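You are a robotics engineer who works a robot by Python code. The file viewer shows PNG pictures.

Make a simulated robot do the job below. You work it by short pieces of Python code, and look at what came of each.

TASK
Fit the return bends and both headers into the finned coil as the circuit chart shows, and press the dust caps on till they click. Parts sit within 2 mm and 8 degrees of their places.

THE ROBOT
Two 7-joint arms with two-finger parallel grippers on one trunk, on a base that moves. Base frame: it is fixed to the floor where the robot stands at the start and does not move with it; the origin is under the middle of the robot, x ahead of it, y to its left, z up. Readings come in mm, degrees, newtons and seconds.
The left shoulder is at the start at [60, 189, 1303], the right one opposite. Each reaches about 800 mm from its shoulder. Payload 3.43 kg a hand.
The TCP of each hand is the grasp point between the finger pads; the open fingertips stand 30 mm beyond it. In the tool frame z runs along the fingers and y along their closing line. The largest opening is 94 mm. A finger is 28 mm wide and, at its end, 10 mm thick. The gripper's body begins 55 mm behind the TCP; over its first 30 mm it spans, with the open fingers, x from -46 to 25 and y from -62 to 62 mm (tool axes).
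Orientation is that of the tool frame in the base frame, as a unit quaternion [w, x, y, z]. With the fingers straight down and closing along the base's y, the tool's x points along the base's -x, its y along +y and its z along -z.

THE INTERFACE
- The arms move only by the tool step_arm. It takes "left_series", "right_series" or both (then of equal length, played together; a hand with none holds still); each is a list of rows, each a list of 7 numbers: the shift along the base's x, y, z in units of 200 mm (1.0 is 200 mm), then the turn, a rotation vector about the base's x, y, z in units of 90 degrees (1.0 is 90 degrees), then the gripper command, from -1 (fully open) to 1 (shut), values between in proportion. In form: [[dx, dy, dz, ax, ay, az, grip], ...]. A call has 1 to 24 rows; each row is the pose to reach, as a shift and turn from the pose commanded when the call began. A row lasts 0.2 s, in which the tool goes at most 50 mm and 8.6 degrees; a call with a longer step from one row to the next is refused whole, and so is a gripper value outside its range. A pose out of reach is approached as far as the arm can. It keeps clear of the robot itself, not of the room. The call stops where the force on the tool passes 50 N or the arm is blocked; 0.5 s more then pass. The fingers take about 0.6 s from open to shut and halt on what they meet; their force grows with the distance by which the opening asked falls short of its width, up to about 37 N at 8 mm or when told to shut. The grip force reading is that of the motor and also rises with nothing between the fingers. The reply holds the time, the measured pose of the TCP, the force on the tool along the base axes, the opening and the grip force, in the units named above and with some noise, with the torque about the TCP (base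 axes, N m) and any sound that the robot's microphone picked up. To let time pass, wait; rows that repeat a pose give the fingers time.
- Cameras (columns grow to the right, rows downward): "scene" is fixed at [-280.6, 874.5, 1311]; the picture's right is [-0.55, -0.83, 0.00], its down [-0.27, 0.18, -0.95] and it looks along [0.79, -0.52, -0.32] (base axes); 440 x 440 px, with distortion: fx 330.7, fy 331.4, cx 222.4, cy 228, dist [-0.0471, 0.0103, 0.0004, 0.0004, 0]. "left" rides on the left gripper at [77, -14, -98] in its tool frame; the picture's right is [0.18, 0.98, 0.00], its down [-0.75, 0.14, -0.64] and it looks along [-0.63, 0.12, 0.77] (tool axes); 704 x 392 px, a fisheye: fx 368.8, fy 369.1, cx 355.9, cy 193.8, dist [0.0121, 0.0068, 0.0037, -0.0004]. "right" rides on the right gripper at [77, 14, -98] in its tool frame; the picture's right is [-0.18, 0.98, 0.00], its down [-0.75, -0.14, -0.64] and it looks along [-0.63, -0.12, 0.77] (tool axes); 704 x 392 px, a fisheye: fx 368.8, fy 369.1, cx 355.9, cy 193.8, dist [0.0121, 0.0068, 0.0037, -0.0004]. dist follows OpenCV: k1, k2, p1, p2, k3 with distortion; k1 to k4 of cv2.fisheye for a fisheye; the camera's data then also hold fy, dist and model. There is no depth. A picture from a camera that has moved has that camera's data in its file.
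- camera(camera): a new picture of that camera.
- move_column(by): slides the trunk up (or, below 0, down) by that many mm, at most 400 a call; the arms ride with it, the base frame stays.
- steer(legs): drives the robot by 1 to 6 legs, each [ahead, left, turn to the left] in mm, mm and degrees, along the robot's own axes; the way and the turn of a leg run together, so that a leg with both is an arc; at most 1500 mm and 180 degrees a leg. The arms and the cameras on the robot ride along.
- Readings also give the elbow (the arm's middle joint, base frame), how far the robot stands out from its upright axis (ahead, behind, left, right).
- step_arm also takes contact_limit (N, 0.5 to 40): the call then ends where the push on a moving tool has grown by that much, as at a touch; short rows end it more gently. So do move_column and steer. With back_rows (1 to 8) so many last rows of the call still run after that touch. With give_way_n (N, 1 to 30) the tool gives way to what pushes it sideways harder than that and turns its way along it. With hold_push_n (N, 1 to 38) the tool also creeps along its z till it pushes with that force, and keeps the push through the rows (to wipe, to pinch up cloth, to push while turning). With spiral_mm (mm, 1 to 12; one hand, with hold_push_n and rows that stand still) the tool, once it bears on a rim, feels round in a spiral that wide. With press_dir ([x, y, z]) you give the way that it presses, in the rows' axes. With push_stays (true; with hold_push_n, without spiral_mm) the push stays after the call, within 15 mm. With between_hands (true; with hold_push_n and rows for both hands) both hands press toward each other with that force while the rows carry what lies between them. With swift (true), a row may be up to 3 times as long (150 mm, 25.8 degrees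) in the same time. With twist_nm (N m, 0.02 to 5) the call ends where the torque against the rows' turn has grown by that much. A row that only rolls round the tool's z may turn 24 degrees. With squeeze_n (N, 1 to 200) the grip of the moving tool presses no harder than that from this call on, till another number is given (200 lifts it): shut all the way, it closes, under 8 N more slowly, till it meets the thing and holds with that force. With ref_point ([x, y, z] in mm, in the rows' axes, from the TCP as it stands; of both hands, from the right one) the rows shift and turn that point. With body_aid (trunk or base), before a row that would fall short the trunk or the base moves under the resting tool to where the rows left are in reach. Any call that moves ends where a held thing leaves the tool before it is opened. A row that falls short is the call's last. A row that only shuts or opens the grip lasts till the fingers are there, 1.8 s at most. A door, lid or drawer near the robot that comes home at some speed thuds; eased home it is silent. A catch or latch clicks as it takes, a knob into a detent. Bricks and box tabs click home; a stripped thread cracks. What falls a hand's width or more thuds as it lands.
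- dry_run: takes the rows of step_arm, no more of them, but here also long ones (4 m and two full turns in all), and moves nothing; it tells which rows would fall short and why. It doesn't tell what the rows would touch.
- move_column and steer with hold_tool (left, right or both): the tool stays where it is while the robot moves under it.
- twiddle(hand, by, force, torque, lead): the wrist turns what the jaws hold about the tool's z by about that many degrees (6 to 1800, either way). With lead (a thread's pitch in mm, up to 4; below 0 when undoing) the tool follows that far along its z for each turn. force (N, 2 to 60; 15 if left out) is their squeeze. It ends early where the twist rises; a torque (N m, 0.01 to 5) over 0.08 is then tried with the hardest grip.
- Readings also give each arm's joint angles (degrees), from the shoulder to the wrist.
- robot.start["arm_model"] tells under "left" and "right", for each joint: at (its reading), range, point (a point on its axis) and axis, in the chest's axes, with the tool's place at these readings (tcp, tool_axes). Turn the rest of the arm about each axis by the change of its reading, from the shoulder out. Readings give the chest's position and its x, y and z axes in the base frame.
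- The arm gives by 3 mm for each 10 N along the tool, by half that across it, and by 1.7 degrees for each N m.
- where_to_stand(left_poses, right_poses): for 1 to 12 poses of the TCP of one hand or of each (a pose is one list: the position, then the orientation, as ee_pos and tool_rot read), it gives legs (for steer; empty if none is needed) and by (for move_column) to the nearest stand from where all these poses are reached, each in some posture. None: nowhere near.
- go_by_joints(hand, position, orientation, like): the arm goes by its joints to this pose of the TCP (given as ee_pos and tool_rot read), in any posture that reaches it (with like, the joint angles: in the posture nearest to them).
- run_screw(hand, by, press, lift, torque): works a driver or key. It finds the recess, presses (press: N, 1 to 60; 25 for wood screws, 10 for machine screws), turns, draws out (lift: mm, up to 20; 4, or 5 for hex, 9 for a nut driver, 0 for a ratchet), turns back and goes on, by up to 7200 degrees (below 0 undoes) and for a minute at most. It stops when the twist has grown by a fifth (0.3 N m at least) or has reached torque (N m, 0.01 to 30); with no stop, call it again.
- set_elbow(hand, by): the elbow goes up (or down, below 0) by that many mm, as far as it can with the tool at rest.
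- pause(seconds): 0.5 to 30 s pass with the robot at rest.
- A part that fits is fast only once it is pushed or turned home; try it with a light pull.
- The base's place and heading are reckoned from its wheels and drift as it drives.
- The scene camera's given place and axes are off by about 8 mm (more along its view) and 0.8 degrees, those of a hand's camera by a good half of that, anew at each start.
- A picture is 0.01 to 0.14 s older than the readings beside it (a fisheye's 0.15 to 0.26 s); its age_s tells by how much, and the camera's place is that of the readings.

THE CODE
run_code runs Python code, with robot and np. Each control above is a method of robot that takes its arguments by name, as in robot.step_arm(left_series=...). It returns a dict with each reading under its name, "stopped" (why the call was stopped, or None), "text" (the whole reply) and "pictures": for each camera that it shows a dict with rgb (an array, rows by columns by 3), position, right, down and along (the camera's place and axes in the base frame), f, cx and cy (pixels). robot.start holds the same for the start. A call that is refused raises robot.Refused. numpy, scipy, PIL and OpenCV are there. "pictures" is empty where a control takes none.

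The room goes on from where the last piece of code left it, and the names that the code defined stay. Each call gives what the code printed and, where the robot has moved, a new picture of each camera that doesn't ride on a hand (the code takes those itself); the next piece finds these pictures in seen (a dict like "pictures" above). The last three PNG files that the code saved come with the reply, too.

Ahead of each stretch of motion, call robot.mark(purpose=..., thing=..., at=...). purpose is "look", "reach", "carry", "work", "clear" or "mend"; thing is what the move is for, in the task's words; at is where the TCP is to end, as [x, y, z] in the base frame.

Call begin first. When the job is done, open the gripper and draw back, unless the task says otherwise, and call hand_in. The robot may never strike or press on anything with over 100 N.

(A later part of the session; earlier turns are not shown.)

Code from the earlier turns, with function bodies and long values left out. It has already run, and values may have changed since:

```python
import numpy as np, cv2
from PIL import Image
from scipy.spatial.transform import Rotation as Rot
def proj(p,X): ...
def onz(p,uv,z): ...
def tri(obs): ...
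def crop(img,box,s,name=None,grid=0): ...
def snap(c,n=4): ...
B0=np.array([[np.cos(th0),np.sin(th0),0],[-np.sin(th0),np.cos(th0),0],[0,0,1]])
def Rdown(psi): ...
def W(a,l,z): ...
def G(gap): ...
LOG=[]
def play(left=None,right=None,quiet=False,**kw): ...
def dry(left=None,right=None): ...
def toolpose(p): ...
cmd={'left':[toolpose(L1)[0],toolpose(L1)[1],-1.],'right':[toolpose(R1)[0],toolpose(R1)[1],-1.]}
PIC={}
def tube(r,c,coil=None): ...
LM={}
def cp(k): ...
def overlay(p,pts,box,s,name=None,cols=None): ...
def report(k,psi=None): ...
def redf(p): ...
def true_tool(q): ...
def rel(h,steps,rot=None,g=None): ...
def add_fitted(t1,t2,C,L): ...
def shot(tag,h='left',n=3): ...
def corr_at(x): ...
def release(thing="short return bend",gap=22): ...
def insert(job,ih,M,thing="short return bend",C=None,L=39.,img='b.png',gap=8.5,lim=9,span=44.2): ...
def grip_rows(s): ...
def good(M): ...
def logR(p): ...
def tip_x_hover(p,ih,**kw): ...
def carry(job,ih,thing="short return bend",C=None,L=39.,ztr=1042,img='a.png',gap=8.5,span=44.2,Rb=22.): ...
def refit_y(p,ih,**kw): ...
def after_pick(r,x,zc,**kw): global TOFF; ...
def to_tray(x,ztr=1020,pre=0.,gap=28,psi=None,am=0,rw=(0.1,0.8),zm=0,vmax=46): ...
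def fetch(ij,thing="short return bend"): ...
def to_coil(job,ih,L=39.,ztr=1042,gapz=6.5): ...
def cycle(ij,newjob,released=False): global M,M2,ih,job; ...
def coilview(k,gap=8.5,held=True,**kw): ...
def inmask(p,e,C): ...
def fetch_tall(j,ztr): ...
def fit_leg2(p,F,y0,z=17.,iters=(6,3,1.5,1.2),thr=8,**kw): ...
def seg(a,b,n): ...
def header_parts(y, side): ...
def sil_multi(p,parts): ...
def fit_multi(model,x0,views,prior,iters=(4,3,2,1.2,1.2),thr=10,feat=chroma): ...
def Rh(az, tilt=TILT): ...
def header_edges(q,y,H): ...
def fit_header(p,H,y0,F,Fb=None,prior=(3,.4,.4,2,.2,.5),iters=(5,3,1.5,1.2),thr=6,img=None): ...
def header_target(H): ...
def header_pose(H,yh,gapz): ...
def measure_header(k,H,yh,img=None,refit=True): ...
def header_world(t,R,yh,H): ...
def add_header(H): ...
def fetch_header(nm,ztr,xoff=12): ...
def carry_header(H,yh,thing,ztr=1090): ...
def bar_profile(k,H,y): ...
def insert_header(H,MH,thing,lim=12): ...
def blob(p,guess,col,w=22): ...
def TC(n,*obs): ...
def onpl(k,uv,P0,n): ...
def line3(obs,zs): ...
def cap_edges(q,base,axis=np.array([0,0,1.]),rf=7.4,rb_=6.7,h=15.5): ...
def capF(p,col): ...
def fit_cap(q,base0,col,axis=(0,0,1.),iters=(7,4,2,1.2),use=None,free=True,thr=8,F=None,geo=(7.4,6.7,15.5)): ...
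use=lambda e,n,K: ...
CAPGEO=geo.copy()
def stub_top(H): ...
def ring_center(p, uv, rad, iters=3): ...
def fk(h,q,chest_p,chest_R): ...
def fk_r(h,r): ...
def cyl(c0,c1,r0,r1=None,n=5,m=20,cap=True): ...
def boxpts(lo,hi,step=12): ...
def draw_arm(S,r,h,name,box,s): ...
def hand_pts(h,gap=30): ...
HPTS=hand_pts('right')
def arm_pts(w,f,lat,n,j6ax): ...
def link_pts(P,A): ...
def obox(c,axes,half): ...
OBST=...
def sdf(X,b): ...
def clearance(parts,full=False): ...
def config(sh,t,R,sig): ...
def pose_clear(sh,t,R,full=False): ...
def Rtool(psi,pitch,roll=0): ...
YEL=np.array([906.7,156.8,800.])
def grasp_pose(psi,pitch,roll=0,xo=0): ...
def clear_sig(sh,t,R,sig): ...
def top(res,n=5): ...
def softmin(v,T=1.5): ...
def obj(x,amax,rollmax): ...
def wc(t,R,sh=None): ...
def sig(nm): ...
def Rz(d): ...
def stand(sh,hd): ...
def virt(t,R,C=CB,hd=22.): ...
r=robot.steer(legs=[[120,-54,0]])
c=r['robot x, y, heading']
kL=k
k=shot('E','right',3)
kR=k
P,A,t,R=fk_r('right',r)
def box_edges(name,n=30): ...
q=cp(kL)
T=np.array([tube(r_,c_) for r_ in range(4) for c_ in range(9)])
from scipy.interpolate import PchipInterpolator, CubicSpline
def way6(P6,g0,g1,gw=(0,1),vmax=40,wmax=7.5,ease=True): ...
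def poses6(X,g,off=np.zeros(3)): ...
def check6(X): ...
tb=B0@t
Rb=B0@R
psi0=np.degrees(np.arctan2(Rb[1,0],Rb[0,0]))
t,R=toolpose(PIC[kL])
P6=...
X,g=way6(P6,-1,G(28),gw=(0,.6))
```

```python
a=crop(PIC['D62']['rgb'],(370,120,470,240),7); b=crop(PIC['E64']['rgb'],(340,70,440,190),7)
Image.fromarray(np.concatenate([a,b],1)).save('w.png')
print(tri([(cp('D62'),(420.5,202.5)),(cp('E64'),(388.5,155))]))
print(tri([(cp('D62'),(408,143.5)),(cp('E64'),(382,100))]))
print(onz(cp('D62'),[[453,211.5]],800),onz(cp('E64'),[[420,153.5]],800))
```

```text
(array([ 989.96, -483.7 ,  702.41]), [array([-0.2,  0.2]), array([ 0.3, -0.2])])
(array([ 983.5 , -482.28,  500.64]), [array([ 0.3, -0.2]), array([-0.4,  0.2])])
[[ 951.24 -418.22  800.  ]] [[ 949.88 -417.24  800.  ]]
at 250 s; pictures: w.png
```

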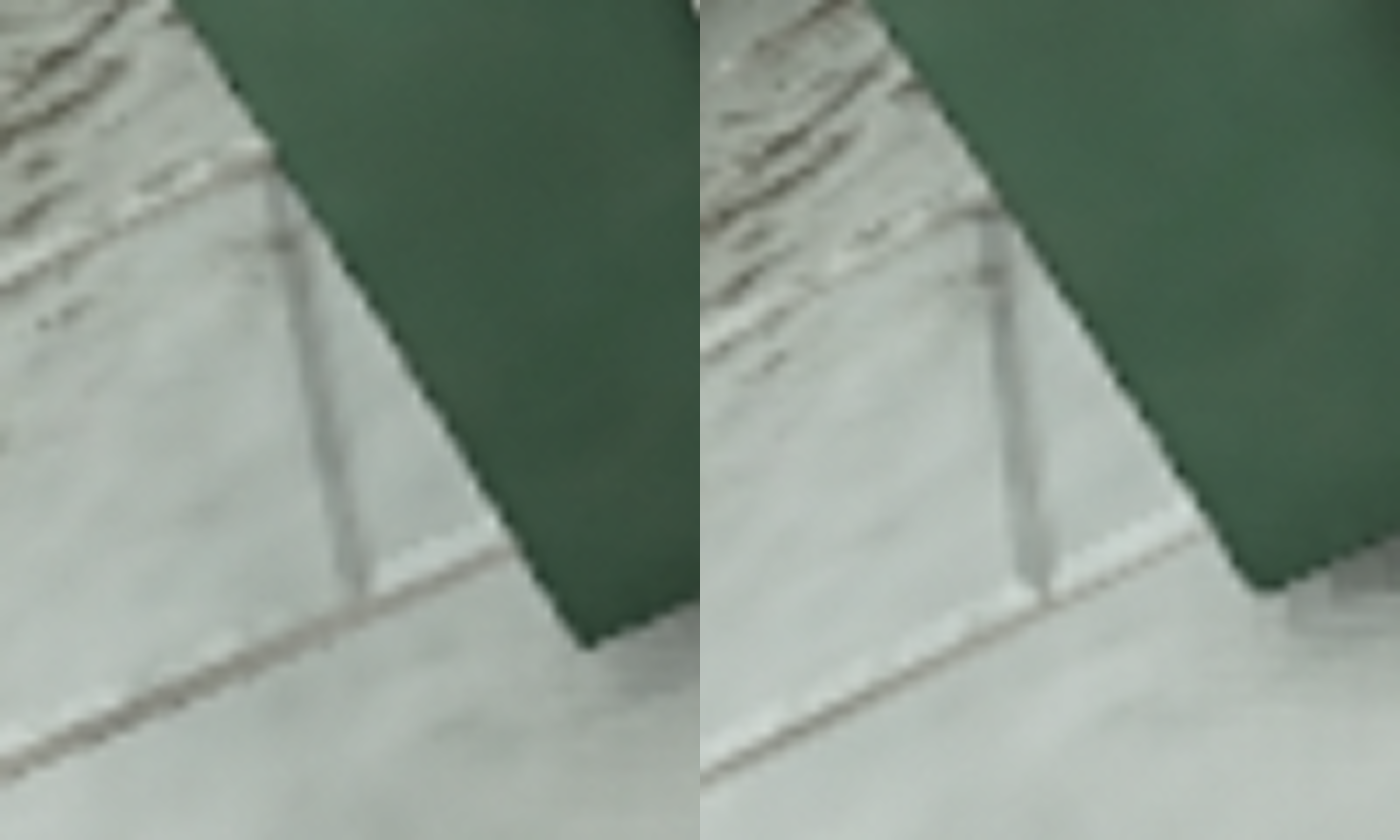

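```python
robot.mark(purpose='reach',thing='yellow dust cap',at=[float(x) for x in np.round(W(906,153,835))])
r=play(right=poses6(X,g))
k=shot('Y','right',4); kY1=k; report(k); crop(PIC[k]['rgb'],(0,0,704,392),2,'r.png')
print(LOG[-1]['right_joint angles'])
S=snap('scene',4); draw_arm(S,LOG[-1],'right','s.png',np.array((100,0,340,240)),4)
```

```text
right t 254.2 pos [ 874.19  171.48 1084.4 ] F [ 0.38 -0.44 -0.3 ] T [0.   0.01 0.01] gap 27.8 0.0 | stop: None ["right joints allow a turn about the tool's z of: [50.0, -290.0]"]
Y65 tool [ 876.23  170.72 1083.47] off cmd [ 0.23  2.72 -1.53] [-0.18 -0.04  0.14]
[-16.5, 58.5, -9.4, 85.4, 17.4, 42.6, 119.0]
[ 874.14  170.45 1084.69] [ 874.19  171.48 1084.4 ]
at 254 s; pictures: scene, r.png, s.png
```

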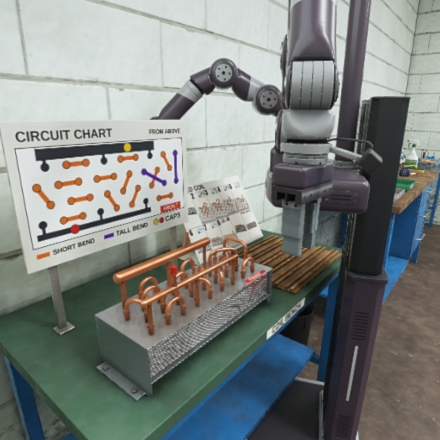

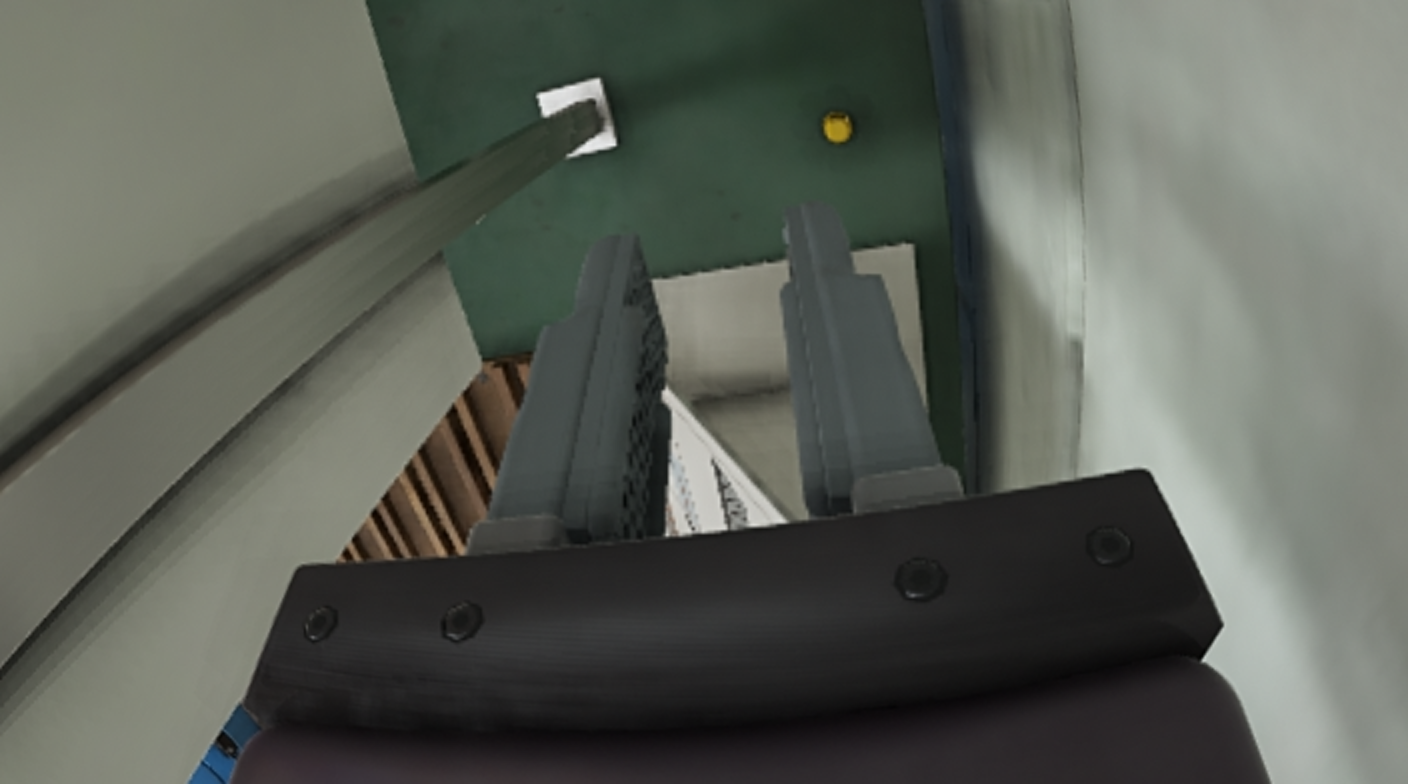

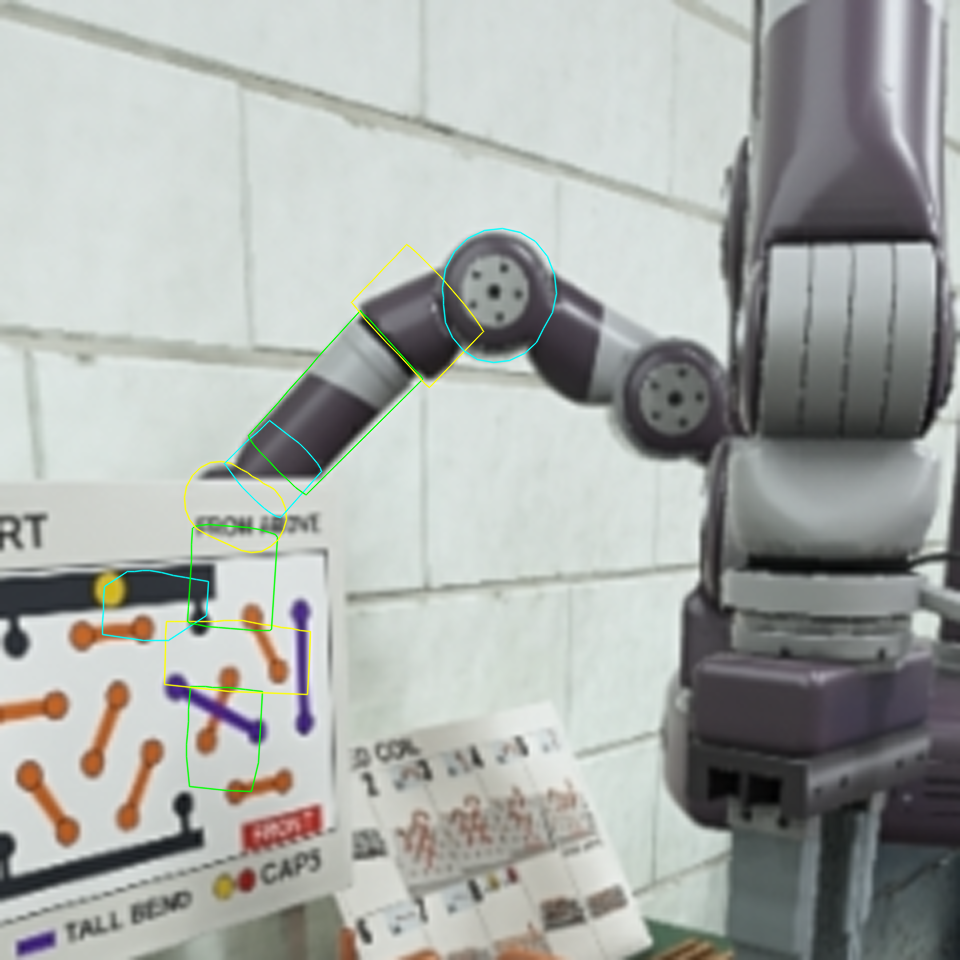

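```python
q=cp(kY1)
b,geo,rms,pts,e=fit_cap(q,YEL,'y',geo=CAPGEO,free=False); print(b,geo,rms,len(pts))
overlay(q,[proj(q,box_edges('sheet',60)),proj(q,box_edges('chart',80)),proj(q,box_edges('post',40)),proj(q,np.array(list(LM.values())))],(200,0,520,280),4,'r.png')
overlay(q,[pts,e],(400,45,440,85),16,'r2.png')
print(onz(q,[[457,121.5],[330,139],[464,210]],803))
P,A,t,R=fk_r('right',LOG[-1]); print(np.round(P),np.degrees(np.arcsin(-A[4][2])))
```

```text
[903.7  160.17 800.  ] [ 7.24  6.8  16.57] 0.29093666720630723 25
[[936.64  89.92 803.  ]
 [791.13  91.76 803.  ]
 [935.13 -25.92 803.  ]]
[[ 505. -184. 1189.]
 [ 505. -184. 1289.]
 [ 610.  -99. 1372.]
 [ 720.   -8. 1450.]
 [ 787.   46. 1414.]
 [ 889.  129. 1285.]
 [ 884.  143. 1217.]] 44.48224588283774
at 254 s; pictures: r.png, r2.png
```

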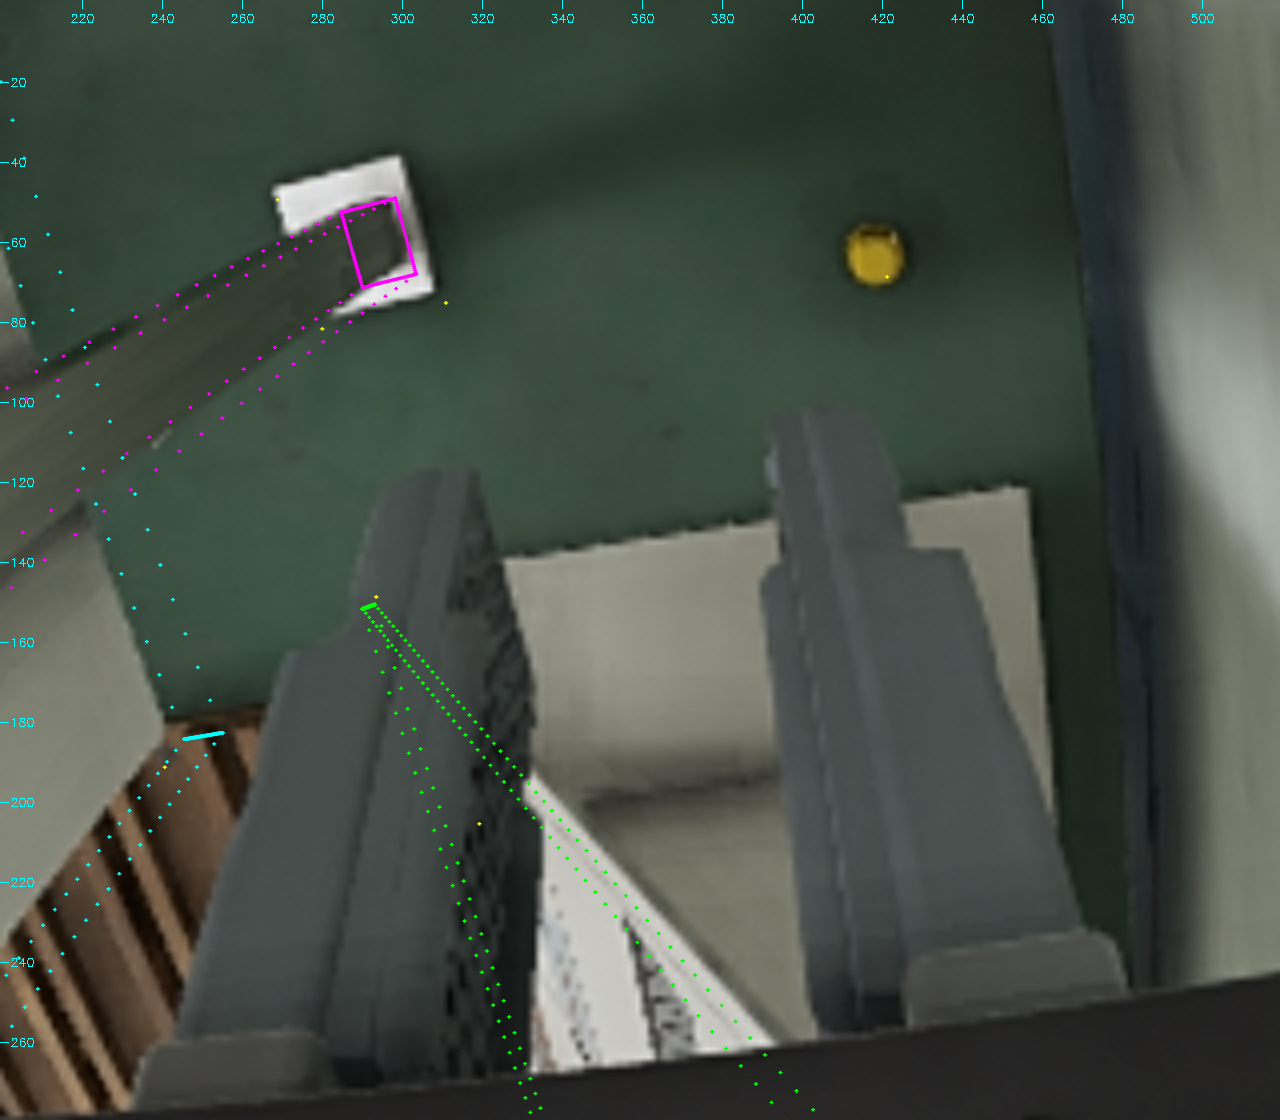

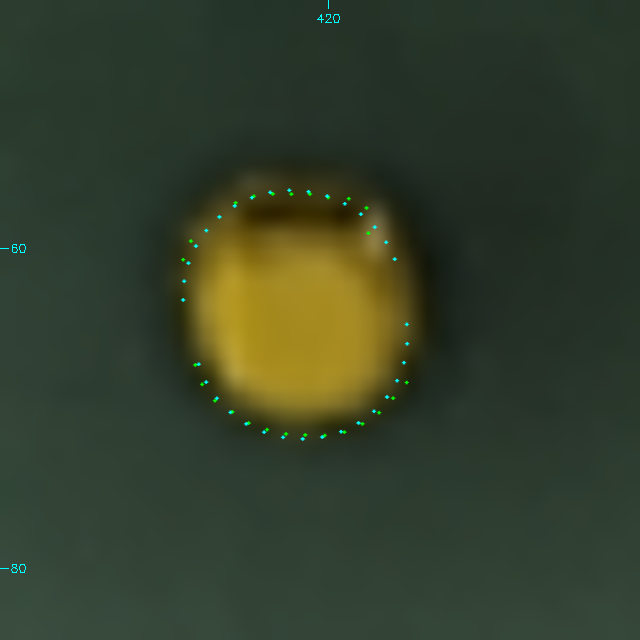

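```python
OFFB=np.array([-3.,3.4,0]); SH=np.array([505,-184.3,1289.5])-OFFB
for psi,pi_,ro,xo in [(89,-2.3,-2.1,5),(89,0,0,3),(89,0,0,5),(87,0,0,5),(91,0,0,5),(89,-2,0,5),(89,-2,0,3),(89,0,-1,3),(89,-3,-1,3),(89,-4,-1,3),(89,-1,-1,3)]:
    t,R=grasp_pose(psi,pi_,ro,xo); res,feas,L=wc(t,R); print((psi,pi_,ro,xo),np.round(t,1),[(k[0],k[1],float(v)) for k,v in top(res,4)],[float(v) for v in feas[:1]+feas[-1:]],round(L))
r=LOG[-1]; P,A,t,R=fk_r('right',r); parts={k:v@R.T+t-OFFB for k,v in HPTS.items()}; parts.update({k:v-OFFB for k,v in link_pts(P,A).items()}); print(top(clearance(parts,True),6))
```

```text
(89, -2.3, -2.1, 5) [905.7 152.8 835. ] [('fore0', 'chart', 18.0), ('yoke', 'sheet', 20.1), ('fore', 'sheet', 21.7), ('body', 'wall', 23.3)] [36.0, 46.0] 308
(89, 0, 0, 3) [906.6 153.8 835. ] [('yoke', 'sheet', 10.8), ('fore', 'sheet', 12.7), ('body', 'wall', 20.3), ('wrist', 'wall', 24.1)] [36.0, 44.0] 309
(89, 0, 0, 5) [906.6 151.8 835. ] [('yoke', 'sheet', 9.4), ('fore', 'sheet', 11.6), ('body', 'wall', 20.3), ('wrist', 'wall', 24.2)] [36.0, 46.0] 308
(87, 0, 0, 5) [906.4 151.8 835. ] [('yoke', 'sheet', 9.5), ('fore', 'sheet', 11.7), ('body', 'wall', 19.7), ('wrist', 'wall', 24.3)] [36.0, 46.0] 308
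(91, 0, 0, 5) [906.8 151.8 835. ] [('yoke', 'sheet', 9.3), ('fore', 'sheet', 11.5), ('body', 'wall', 18.8), ('wrist', 'wall', 24.0)] [36.0, 46.0] 308
(89, -2, 0, 5) [906.6 152.7 835. ] [('yoke', 'sheet', 16.5), ('fore', 'sheet', 17.6), ('body', 'wall', 20.3), ('fore0', 'chart', 23.8)] [38.0, 42.0] 314
(89, -2, 0, 3) [906.7 154.7 834.9] [('yoke', 'sheet', 18.3), ('fore', 'sheet', 19.2), ('body', 'wall', 20.3), ('fore0', 'chart', 22.3)] [38.0, 42.0] 316
(89, 0, -1, 3) [906.2 153.8 835. ] [('yoke', 'sheet', 12.9), ('fore', 'sheet', 15.2), ('body', 'wall', 21.7), ('fore0', 'chart', 24.3)] [36.0, 46.0] 307
(89, -3, -1, 3) [906.2 155.1 834.9] [('fore0', 'chart', 18.8), ('body', 'wall', 21.7), ('yoke', 'sheet', 23.0), ('fore', 'sheet', 23.9)] [38.0, 42.0] 316
(89, -4, -1, 3) [906.3 155.5 834.8] [('fore0', 'chart', 18.0), ('body', 'wall', 21.7), ('fore', 'chart', 23.5), ('yoke', 'sheet', 26.6)] [38.0, 40.0] 318
(89, -1, -1, 3) [906.2 154.2 835. ] [('yoke', 'sheet', 15.6), ('fore', 'sheet', 17.4), ('body', 'wall', 21.7), ('fore0', 'chart', 22.9)] [36.0, 44.0] 309
[(('wrist', 'wall'), np.float64(42.6)), (('body', 'wall'), np.float64(43.1)), (('body', 'post'), np.float64(49.5)), (('flange', 'wall'), np.float64(53.8)), (('body', 'chart'), np.float64(57.4)), (('cam', 'wall'), np.float64(58.3))]
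at 254 s; pictures: none, as the robot has not moved
```

```python
tg,Rg=grasp_pose(89,-2.3,-1.5,4); print(tg,top(wc(tg,Rg)[0],4))
CO=np.array([-3.2,0.7,1.5])
P6=[np.r_[B0@cmd['right'][0]-CO,87,11.5,4.8],(884,171,1000,86,8,4.3),(892,163,948,86,4.3,3),(899,156,905,87.5,0.8,1),(905,152.5,868,89,-2.3,-1.5)]
X,g=way6(P6,G(28),G(28),vmax=24); check6(X); print(dry(right=poses6(X,g,CO)))
```

```text
[906.01 153.79 834.93] [(('fore0', 'chart'), np.float64(19.5)), (('yoke', 'sheet'), np.float64(20.5)), (('fore', 'sheet'), np.float64(21.9)), (('body', 'wall'), np.float64(22.4))]
[ 879.5  168.3 1073.6   86.9   11.2    4.8] [('wrist', 'wall', 38.6), ('body', 'wall', 40.5), ('fore', 'chart', 49.3)] [34.0, 44.0]
[ 880.1  170.1 1053.9   86.6   10.5    4.7] [('wrist', 'wall', 37.9), ('body', 'wall', 39.9), ('fore', 'chart', 43.4)] [34.0, 46.0]
[ 881.2  171.5 1032.4   86.4    9.6    4.6] [('body', 'sheet', 35.0), ('wrist', 'wall', 37.0), ('body', 'wall', 38.9)] [34.0, 46.0]
[ 882.8  171.6 1011.    86.1    8.6    4.4] [('body', 'sheet', 32.0), ('wrist', 'wall', 35.7), ('body', 'wall', 37.4)] [34.0, 48.0]
[885.3 170.  990.   85.9   7.4   4.1] [('body', 'sheet', 29.0), ('wrist', 'wall', 33.9), ('body', 'wall', 35.3)] [34.0, 48.0]
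[888.4 166.9 969.2  85.8   5.9   3.7] [('body', 'sheet', 26.4), ('fore0', 'chart', 28.8), ('wrist', 'wall', 31.9)] [36.0, 50.0]
[891.9 163.1 948.7  86.    4.4   3. ] [('body', 'sheet', 25.0), ('fore0', 'chart', 26.8), ('body', 'wall', 29.9)] [36.0, 50.0]
[895.2 159.5 928.4  86.6   2.7   2.2] [('body', 'sheet', 24.7), ('fore0', 'chart', 25.7), ('body', 'wall', 27.8)] [36.0, 50.0]
[898.5 156.4 908.2  87.4   1.1   1.2] [('fore0', 'chart', 23.9), ('body', 'sheet', 24.9), ('body', 'wall', 26.1)] [36.0, 50.0]
[901.7 154.2 888.1  88.2  -0.6  -0.1] [('fore0', 'chart', 21.2), ('body', 'wall', 25.0), ('body', 'sheet', 25.4)] [36.0, 48.0]
[903.9 153.  874.7  88.7  -1.7  -1. ] [('fore0', 'chart', 18.8), ('body', 'wall', 23.9), ('body', 'sheet', 26.1)] [36.0, 48.0]
[905.  152.5 868.   89.   -2.3  -1.5] [('fore0', 'chart', 17.6), ('body', 'wall', 23.4), ('fore', 'chart', 26.6)] [38.0, 48.0]
every row is in reach
at 254 s; pictures: scene
```

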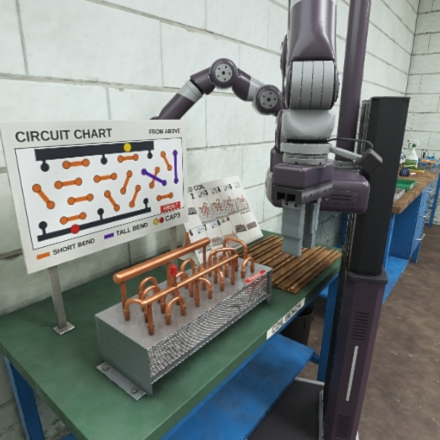

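```python
r=play(right=poses6(X,g,CO))
k=shot('Y','right',5); kY2=k; report(k); crop(PIC[k]['rgb'],(0,0,704,392),2,'r.png')
print(LOG[-1]['right_joint angles'])
q=cp(k); b,geo,rms,pts,e=fit_cap(q,YEL+OFFB,'y',geo=CAPGEO,free=False); print(b,geo,rms,len(pts))
u=proj(q,b+[0,0,8])[0].astype(int); overlay(q,[pts,e],(u[0]-40,u[1]-40,u[0]+40,u[1]+40),10,'r2.png')
tt,Rt=true_tool(q); print('cap in tool',Rt.T@(b-tt))
r=LOG[-1]; P,A,t,R=fk_r('right',r); parts={k:v@R.T+t-OFFB for k,v in HPTS.items()}; parts.update({k:v-OFFB for k,v in link_pts(P,A).items()}); print(top(clearance(parts,True),6),np.degrees(np.arcsin(-A[4][2])))
```

```text
right t 257.5 pos [902.69 153.29 869.4 ] F [ 0.1   1.23 -0.7 ] T [ 0.   -0.02  0.  ] gap 27.8 0.0 | stop: None ["right joints allow a turn about the tool's z of: [30.0, -300.0]"]
Y66 tool [903.23 154.01 869.36] off cmd [ 1.43  0.81 -0.14] [-0.28 -0.22 -0.09]
[-18.9, 92.9, -6.9, 53.4, -4.4, 41.1, 136.0]
numpy/_core/fromnumeric.py:3860: RuntimeWarning: Mean of empty slice.
  return _methods._mean(a, axis=axis, dtype=dtype,
numpy/_core/_methods.py:144: RuntimeWarning: invalid value encountered in scalar divide
  ret = ret.dtype.type(ret / rcount)
[903.7 160.2 800. ] [ 7.24  6.8  16.57] nan 0
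cap in tool [ 9.31 -1.73 68.99]
[(('fore0', 'chart'), np.float64(18.0)), (('body', 'wall'), np.float64(24.3)), (('body', 'sheet'), np.float64(24.4)), (('fore', 'chart'), np.float64(26.9)), (('wrist', 'sheet'), np.float64(29.1)), (('wrist', 'wall'), np.float64(32.0))] 49.40126587835488
at 258 s; pictures: scene, r.png, r2.png
```

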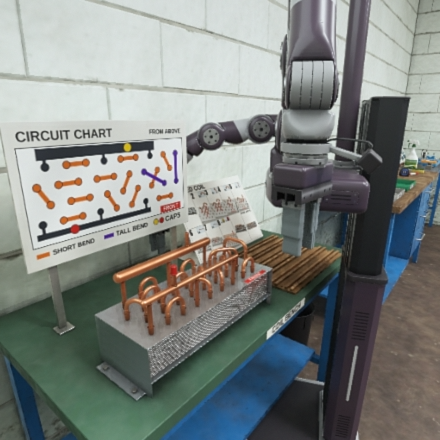

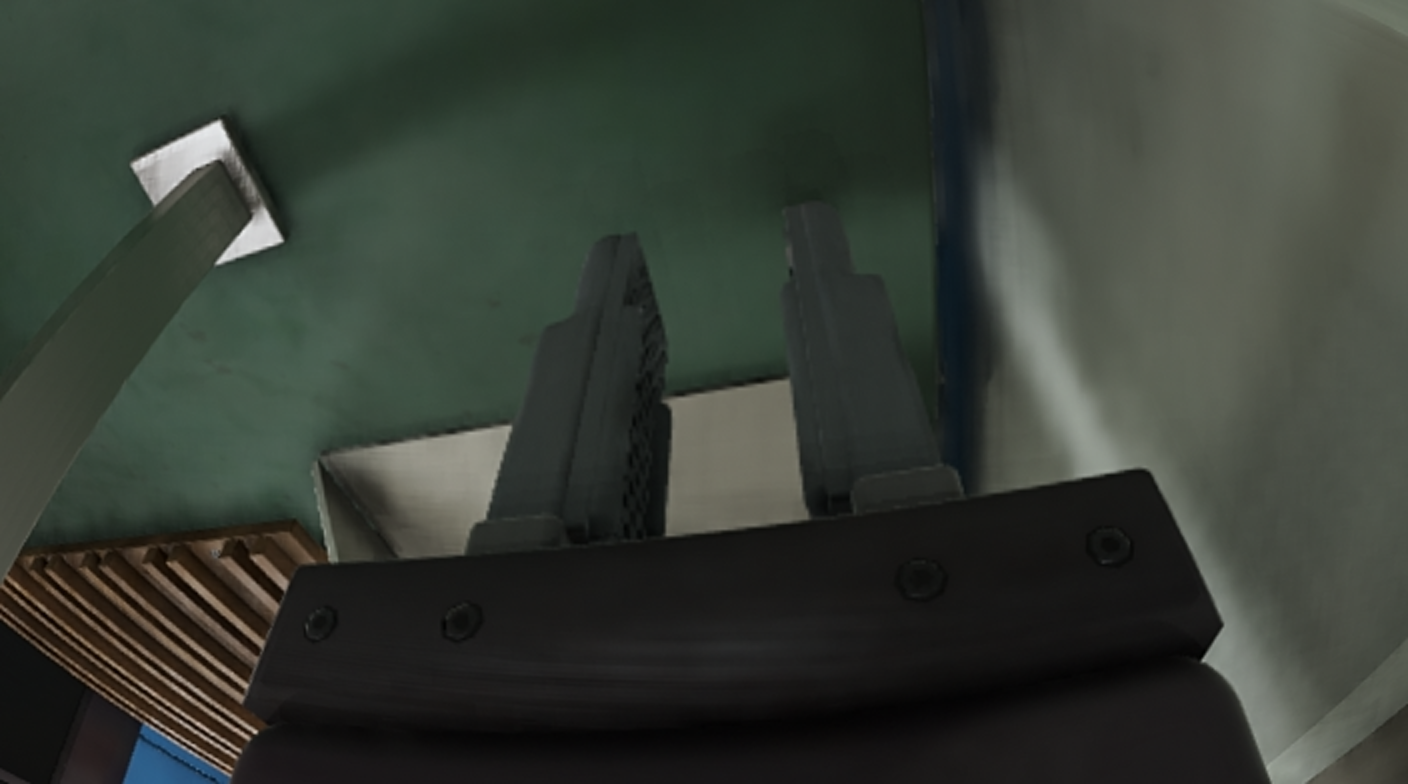

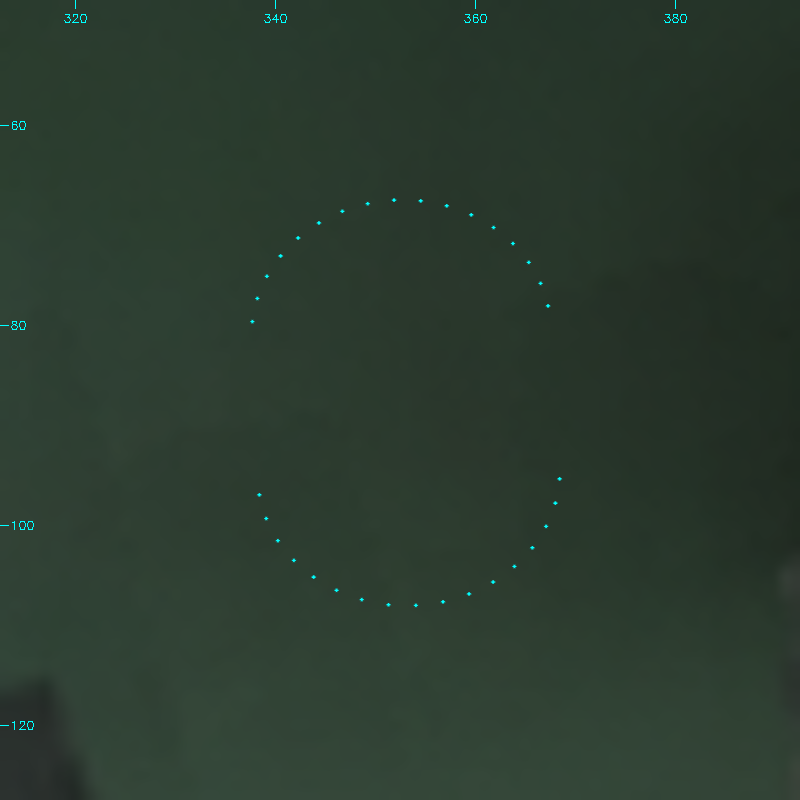

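```python
print(LOG[-1]['text'])
k=shot('Y','right',5); kY3=k
crop(PIC[k]['rgb']*2.2,(0,0,704,392),2,'r.png')
S5=snap('scene',8); 
a=[crop(p['rgb'],(130,215,200,285),8) for p in (PIC['S0'],S,S5)]
Image.fromarray(np.concatenate(a,1)).save('s.png')
crop(PIC[k]['rgb']*3,(330,40,480,200),6,'r2.png')
```

```text
t: 257.5
left_ee_pos: [54.0, 496.9, 1149.5]
left_tool_rot: [0.0, -0.129, 0.992, -0.002]
left_ft_force: [0.1, 0.1, 0.5]
left_ft_torque: [-0.03, 0.0, -0.02]
left_finger_gap: 30.2
left_grasp_force: 0.0
left_joint angles: [94.7, 15.8, 13.2, 118.1, -0.2, 32.9, -120.9]
left_elbow: [180.3, 373.7, 1564.7]
right_ee_pos: [807.4, 431.8, 869.4]
right_tool_rot: [0.025, 0.592, 0.806, -0.001]
right_ft_force: [-0.3, 1.2, -0.7]
right_ft_torque: [0.01, -0.02, 0.0]
right_finger_gap: 27.8
right_grasp_force: 0.0
right_joint angles: [-18.9, 92.9, -6.9, 53.4, -4.4, 41.1, 136.0]
right_elbow: [696.2, 260.0, 1257.9]
right joints allow a turn about the tool's z of: [30.0, -300.0]
trunk travel left (down, up): [-861.0, 129.0]
robot x, y, heading: [368.1, 85.7, 41.0]
stands out: [624.0, 257.0, 570.0, 270.0]
chest position: [368.9, 90.1, 1288.3]
chest axes: [[0.7523, 0.6588, -0.0011], [-0.6588, 0.7523, -0.0015], [-0.0001, 0.0018, 1.0]]
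at 258 s; pictures: r.png, s.png, r2.png
```

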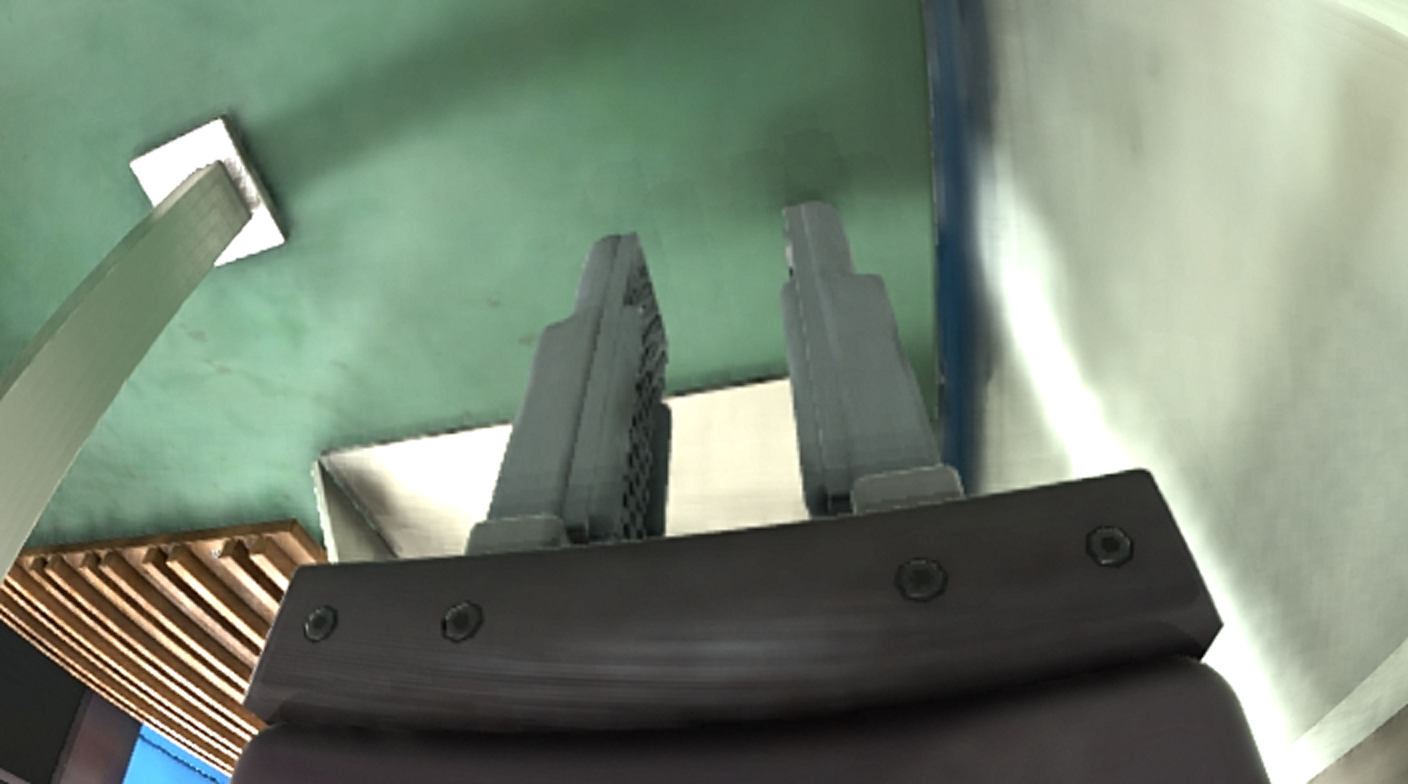

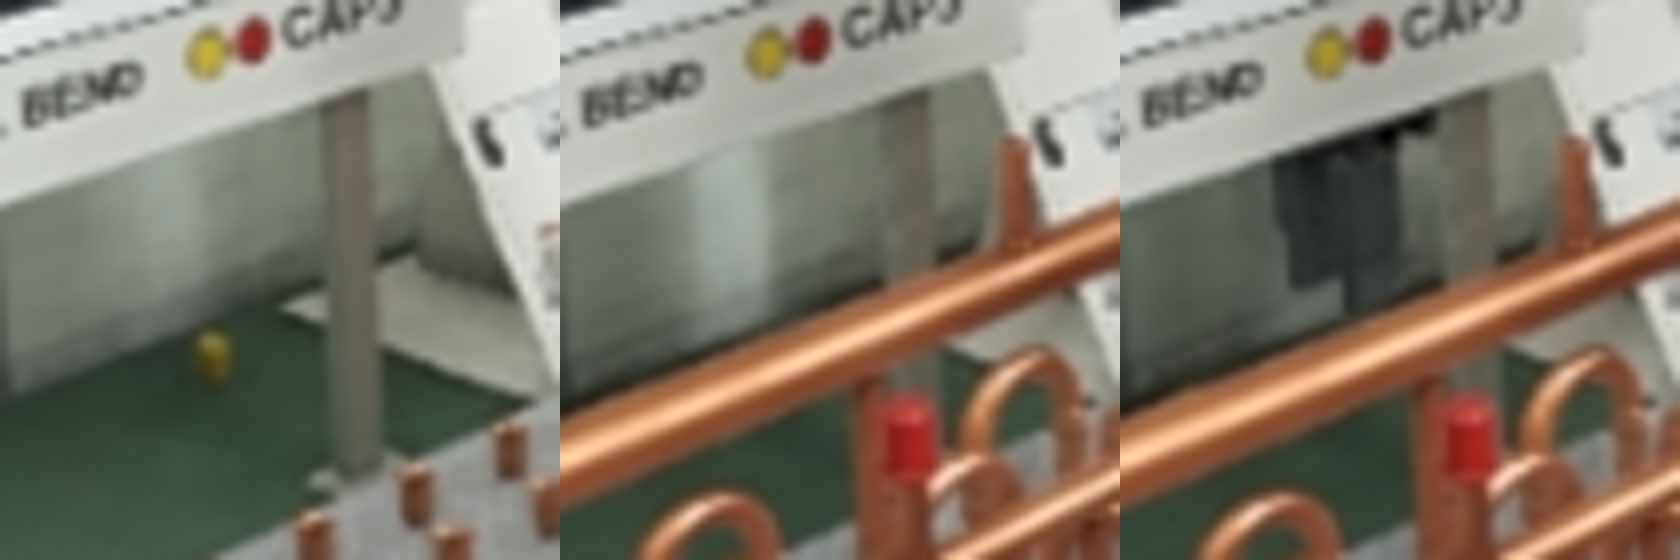

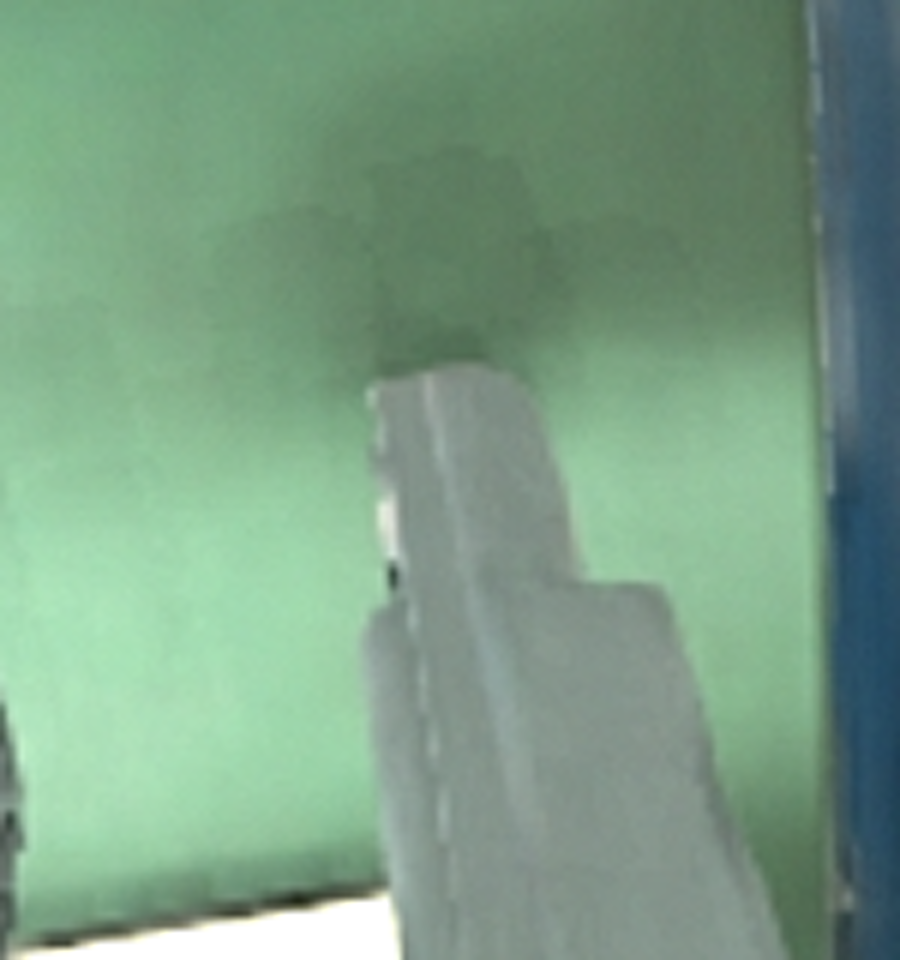

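```python
def topview(q,a0,a1,l0,l1,s=6,z=800):
    A_,L_=np.meshgrid(np.arange(a0,a1,1/s),np.arange(l1,l0,-1/s)); u=proj(q,np.c_[A_.ravel(),L_.ravel(),np.full(A_.size,z)]).reshape(A_.shape+(2,)).astype(np.float32)
    return cv2.remap(q['rgb'].astype(np.float32),u[...,0],u[...,1],cv2.INTER_CUBIC)
PIC['Ylong']=snap('right',20)
ims=[]
for k in (kY1,'Ylong'):
    v=topview(cp(k),850,960,80,220,6); g_=v[...,1]; m=np.median(g_); v=np.clip((v-m*.55)*255/(m*.9),0,255).astype(np.uint8).copy()
    for a in range(860,960,20): cv2.putText(v,str(a),((a-850)*6-12,12),0,.45,(0,255,255)); cv2.line(v,((a-850)*6,14),((a-850)*6,24),(0,255,255))
    for l in range(100,220,20): cv2.putText(v,str(l),(12,(220-l)*6+4),0,.45,(0,255,255)); cv2.line(v,(0,(220-l)*6),(10,(220-l)*6),(0,255,255))
    ims.append(v)
Image.fromarray(np.concatenate(ims,1)).save('r.png')
q=cp('Ylong'); print(onz(q,[[142,120],[110,59],[65.5,80.5]],803),onz(q,[[157,231]],803)); print(onz(cp(kY1),[[307.5,71.5],[299,38.3],[267.5,46]],803))
print(onz(q,[[405,99],[405,112],[410,125]],800))
```

```text
[[787.71 170.52 803.  ]
 [788.09 209.13 803.  ]
 [752.1  209.34 803.  ]] [[745.38  87.46 803.  ]]
[[785.46 173.76 803.  ]
 [785.5  211.62 803.  ]
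 [748.44 212.26 803.  ]]
[[927.4  145.03 800.  ]
 [926.42 137.48 800.  ]
 [928.04 129.07 800.  ]]
at 258 s; pictures: r.png
```

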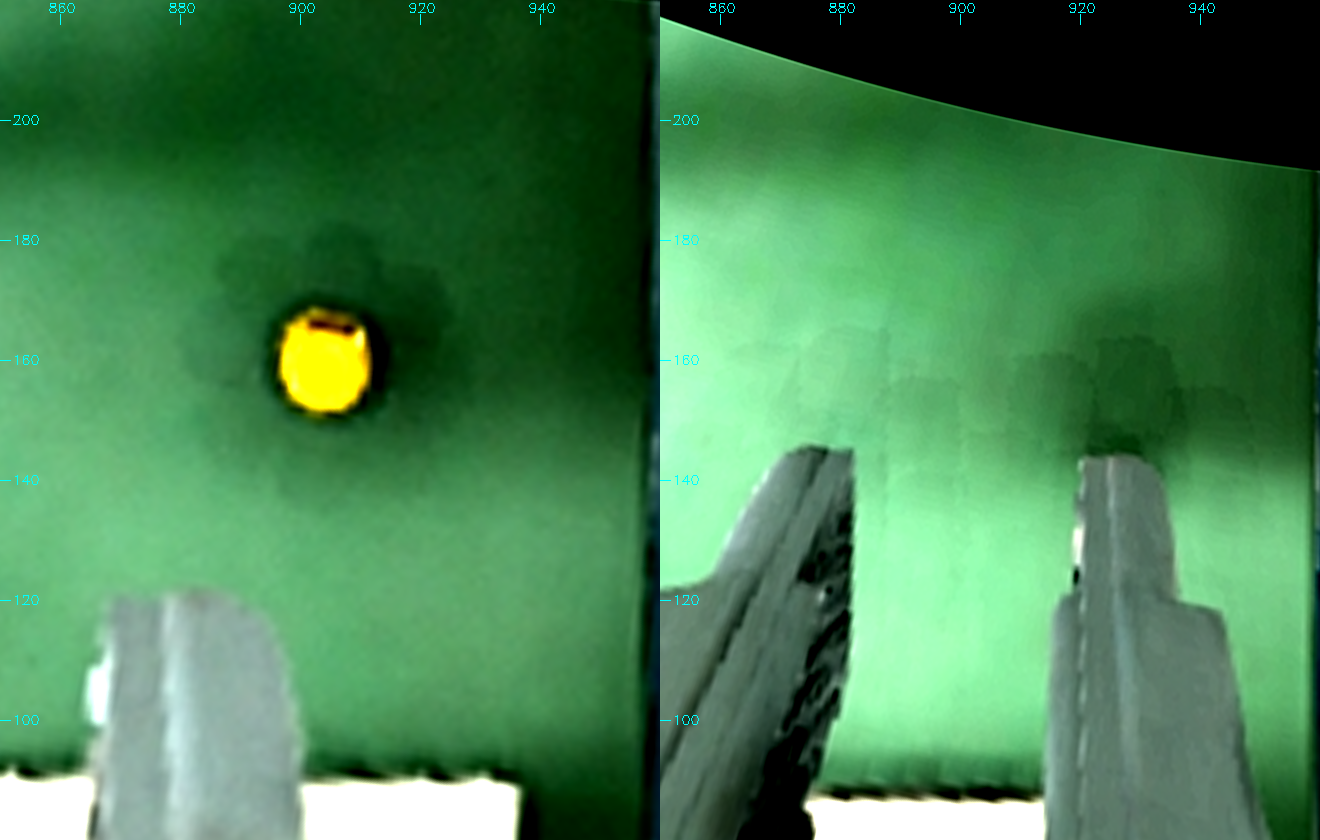

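```python
S5=snap('scene',12); PIC['S5']=S5; kl=shot('E','left',6)
d=np.abs(S5['rgb']-S['rgb']).sum(2); d2=np.abs(PIC[kl]['rgb']-PIC['E63']['rgb']).sum(2)
Image.fromarray(np.concatenate([crop(S5['rgb'],(0,100,360,420),3),crop(np.dstack([d*3]*3),(0,100,360,420),3)],0)).save('s.png')
crop(PIC[kl]['rgb'],(0,0,704,392),2,'l.png')
from scipy import ndimage as ni
for nm,p in (('scene',S5),('left',PIC[kl]),('right',PIC['Ylong'])):
    im=p['rgb']; m=(im[...,0]>1.7*im[...,2]+8)&(im[...,1]>0.72*im[...,0])&(im[...,1]<1.1*im[...,0]); lab,n=ni.label(m)
    print(nm,[(int(c[1]),int(c[0]),int((lab==i+1).sum())) for i,c in enumerate(ni.center_of_mass(m,lab,range(1,n+1))) if (lab==i+1).sum()>=3][:40])
im=PIC['Ylong']['rgb']; y=(im[...,0]-im[...,2]); crop(np.dstack([128+y*12]*3),(360,70,460,200),8,'r2.png')
```

```text
scene [(127, 147, 69), (424, 161, 4), (417, 171, 31), (395, 207, 3), (155, 221, 17), (185, 235, 3), (269, 237, 13), (276, 237, 3), (270, 242, 20), (278, 243, 14), (260, 242, 3), (256, 244, 8), (197, 244, 3), (192, 245, 7), (260, 247, 3), (243, 249, 3), (258, 248, 4), (319, 249, 6), (182, 249, 5), (272, 251, 20), (292, 263, 226), (303, 268, 260), (251, 253, 22), (332, 251, 6), (314, 253, 6), (328, 259, 76), (277, 259, 82), (262, 257, 48), (289, 256, 4), (137, 263, 9), (182, 264, 8), (297, 267, 5), (317, 269, 3), (117, 273, 13), (310, 275, 7), (191, 275, 3), (150, 276, 5), (189, 277, 3), (203, 278, 3), (308, 278, 3)]
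left [(700, 113, 14), (55, 114, 4), (62, 114, 6), (68, 114, 4), (74, 114, 5), (95, 116, 8), (100, 123, 3), (22, 124, 3), (30, 124, 5), (37, 124, 4), (41, 124, 5), (50, 125, 24), (60, 124, 5), (4, 125, 6), (67, 125, 8), (76, 125, 5), (83, 125, 9), (13, 126, 3), (19, 126, 3), (93, 127, 8), (40, 127, 3), (54, 127, 5), (102, 131, 3), (28, 134, 10), (1, 134, 5), (23, 135, 7), (101, 137, 14), (11, 135, 14), (58, 135, 5), (54, 136, 4), (85, 136, 3), (49, 137, 3), (58, 137, 4), (98, 142, 4), (4, 149, 19), (17, 149, 5), (31, 150, 7), (38, 150, 4), (17, 151, 5), (54, 152, 35)]
right [(153, 272, 64), (133, 264, 8), (141, 264, 9), (117, 266, 41), (98, 268, 24), (135, 276, 134), (74, 270, 18), (86, 270, 4), (66, 271, 3), (113, 273, 20), (97, 273, 6), (49, 273, 7), (54, 273, 5), (87, 273, 5), (88, 276, 24), (116, 274, 3), (38, 274, 11), (75, 276, 22), (28, 275, 10), (22, 276, 3), (55, 279, 19), (14, 277, 3), (43, 277, 3), (27, 281, 26), (52, 278, 3), (9, 280, 6), (17, 279, 4), (43, 281, 17), (71, 280, 4), (7, 283, 3), (15, 283, 6), (121, 306, 12), (79, 324, 3), (35, 326, 5)]
at 258 s; pictures: s.png, l.png, r2.png
```

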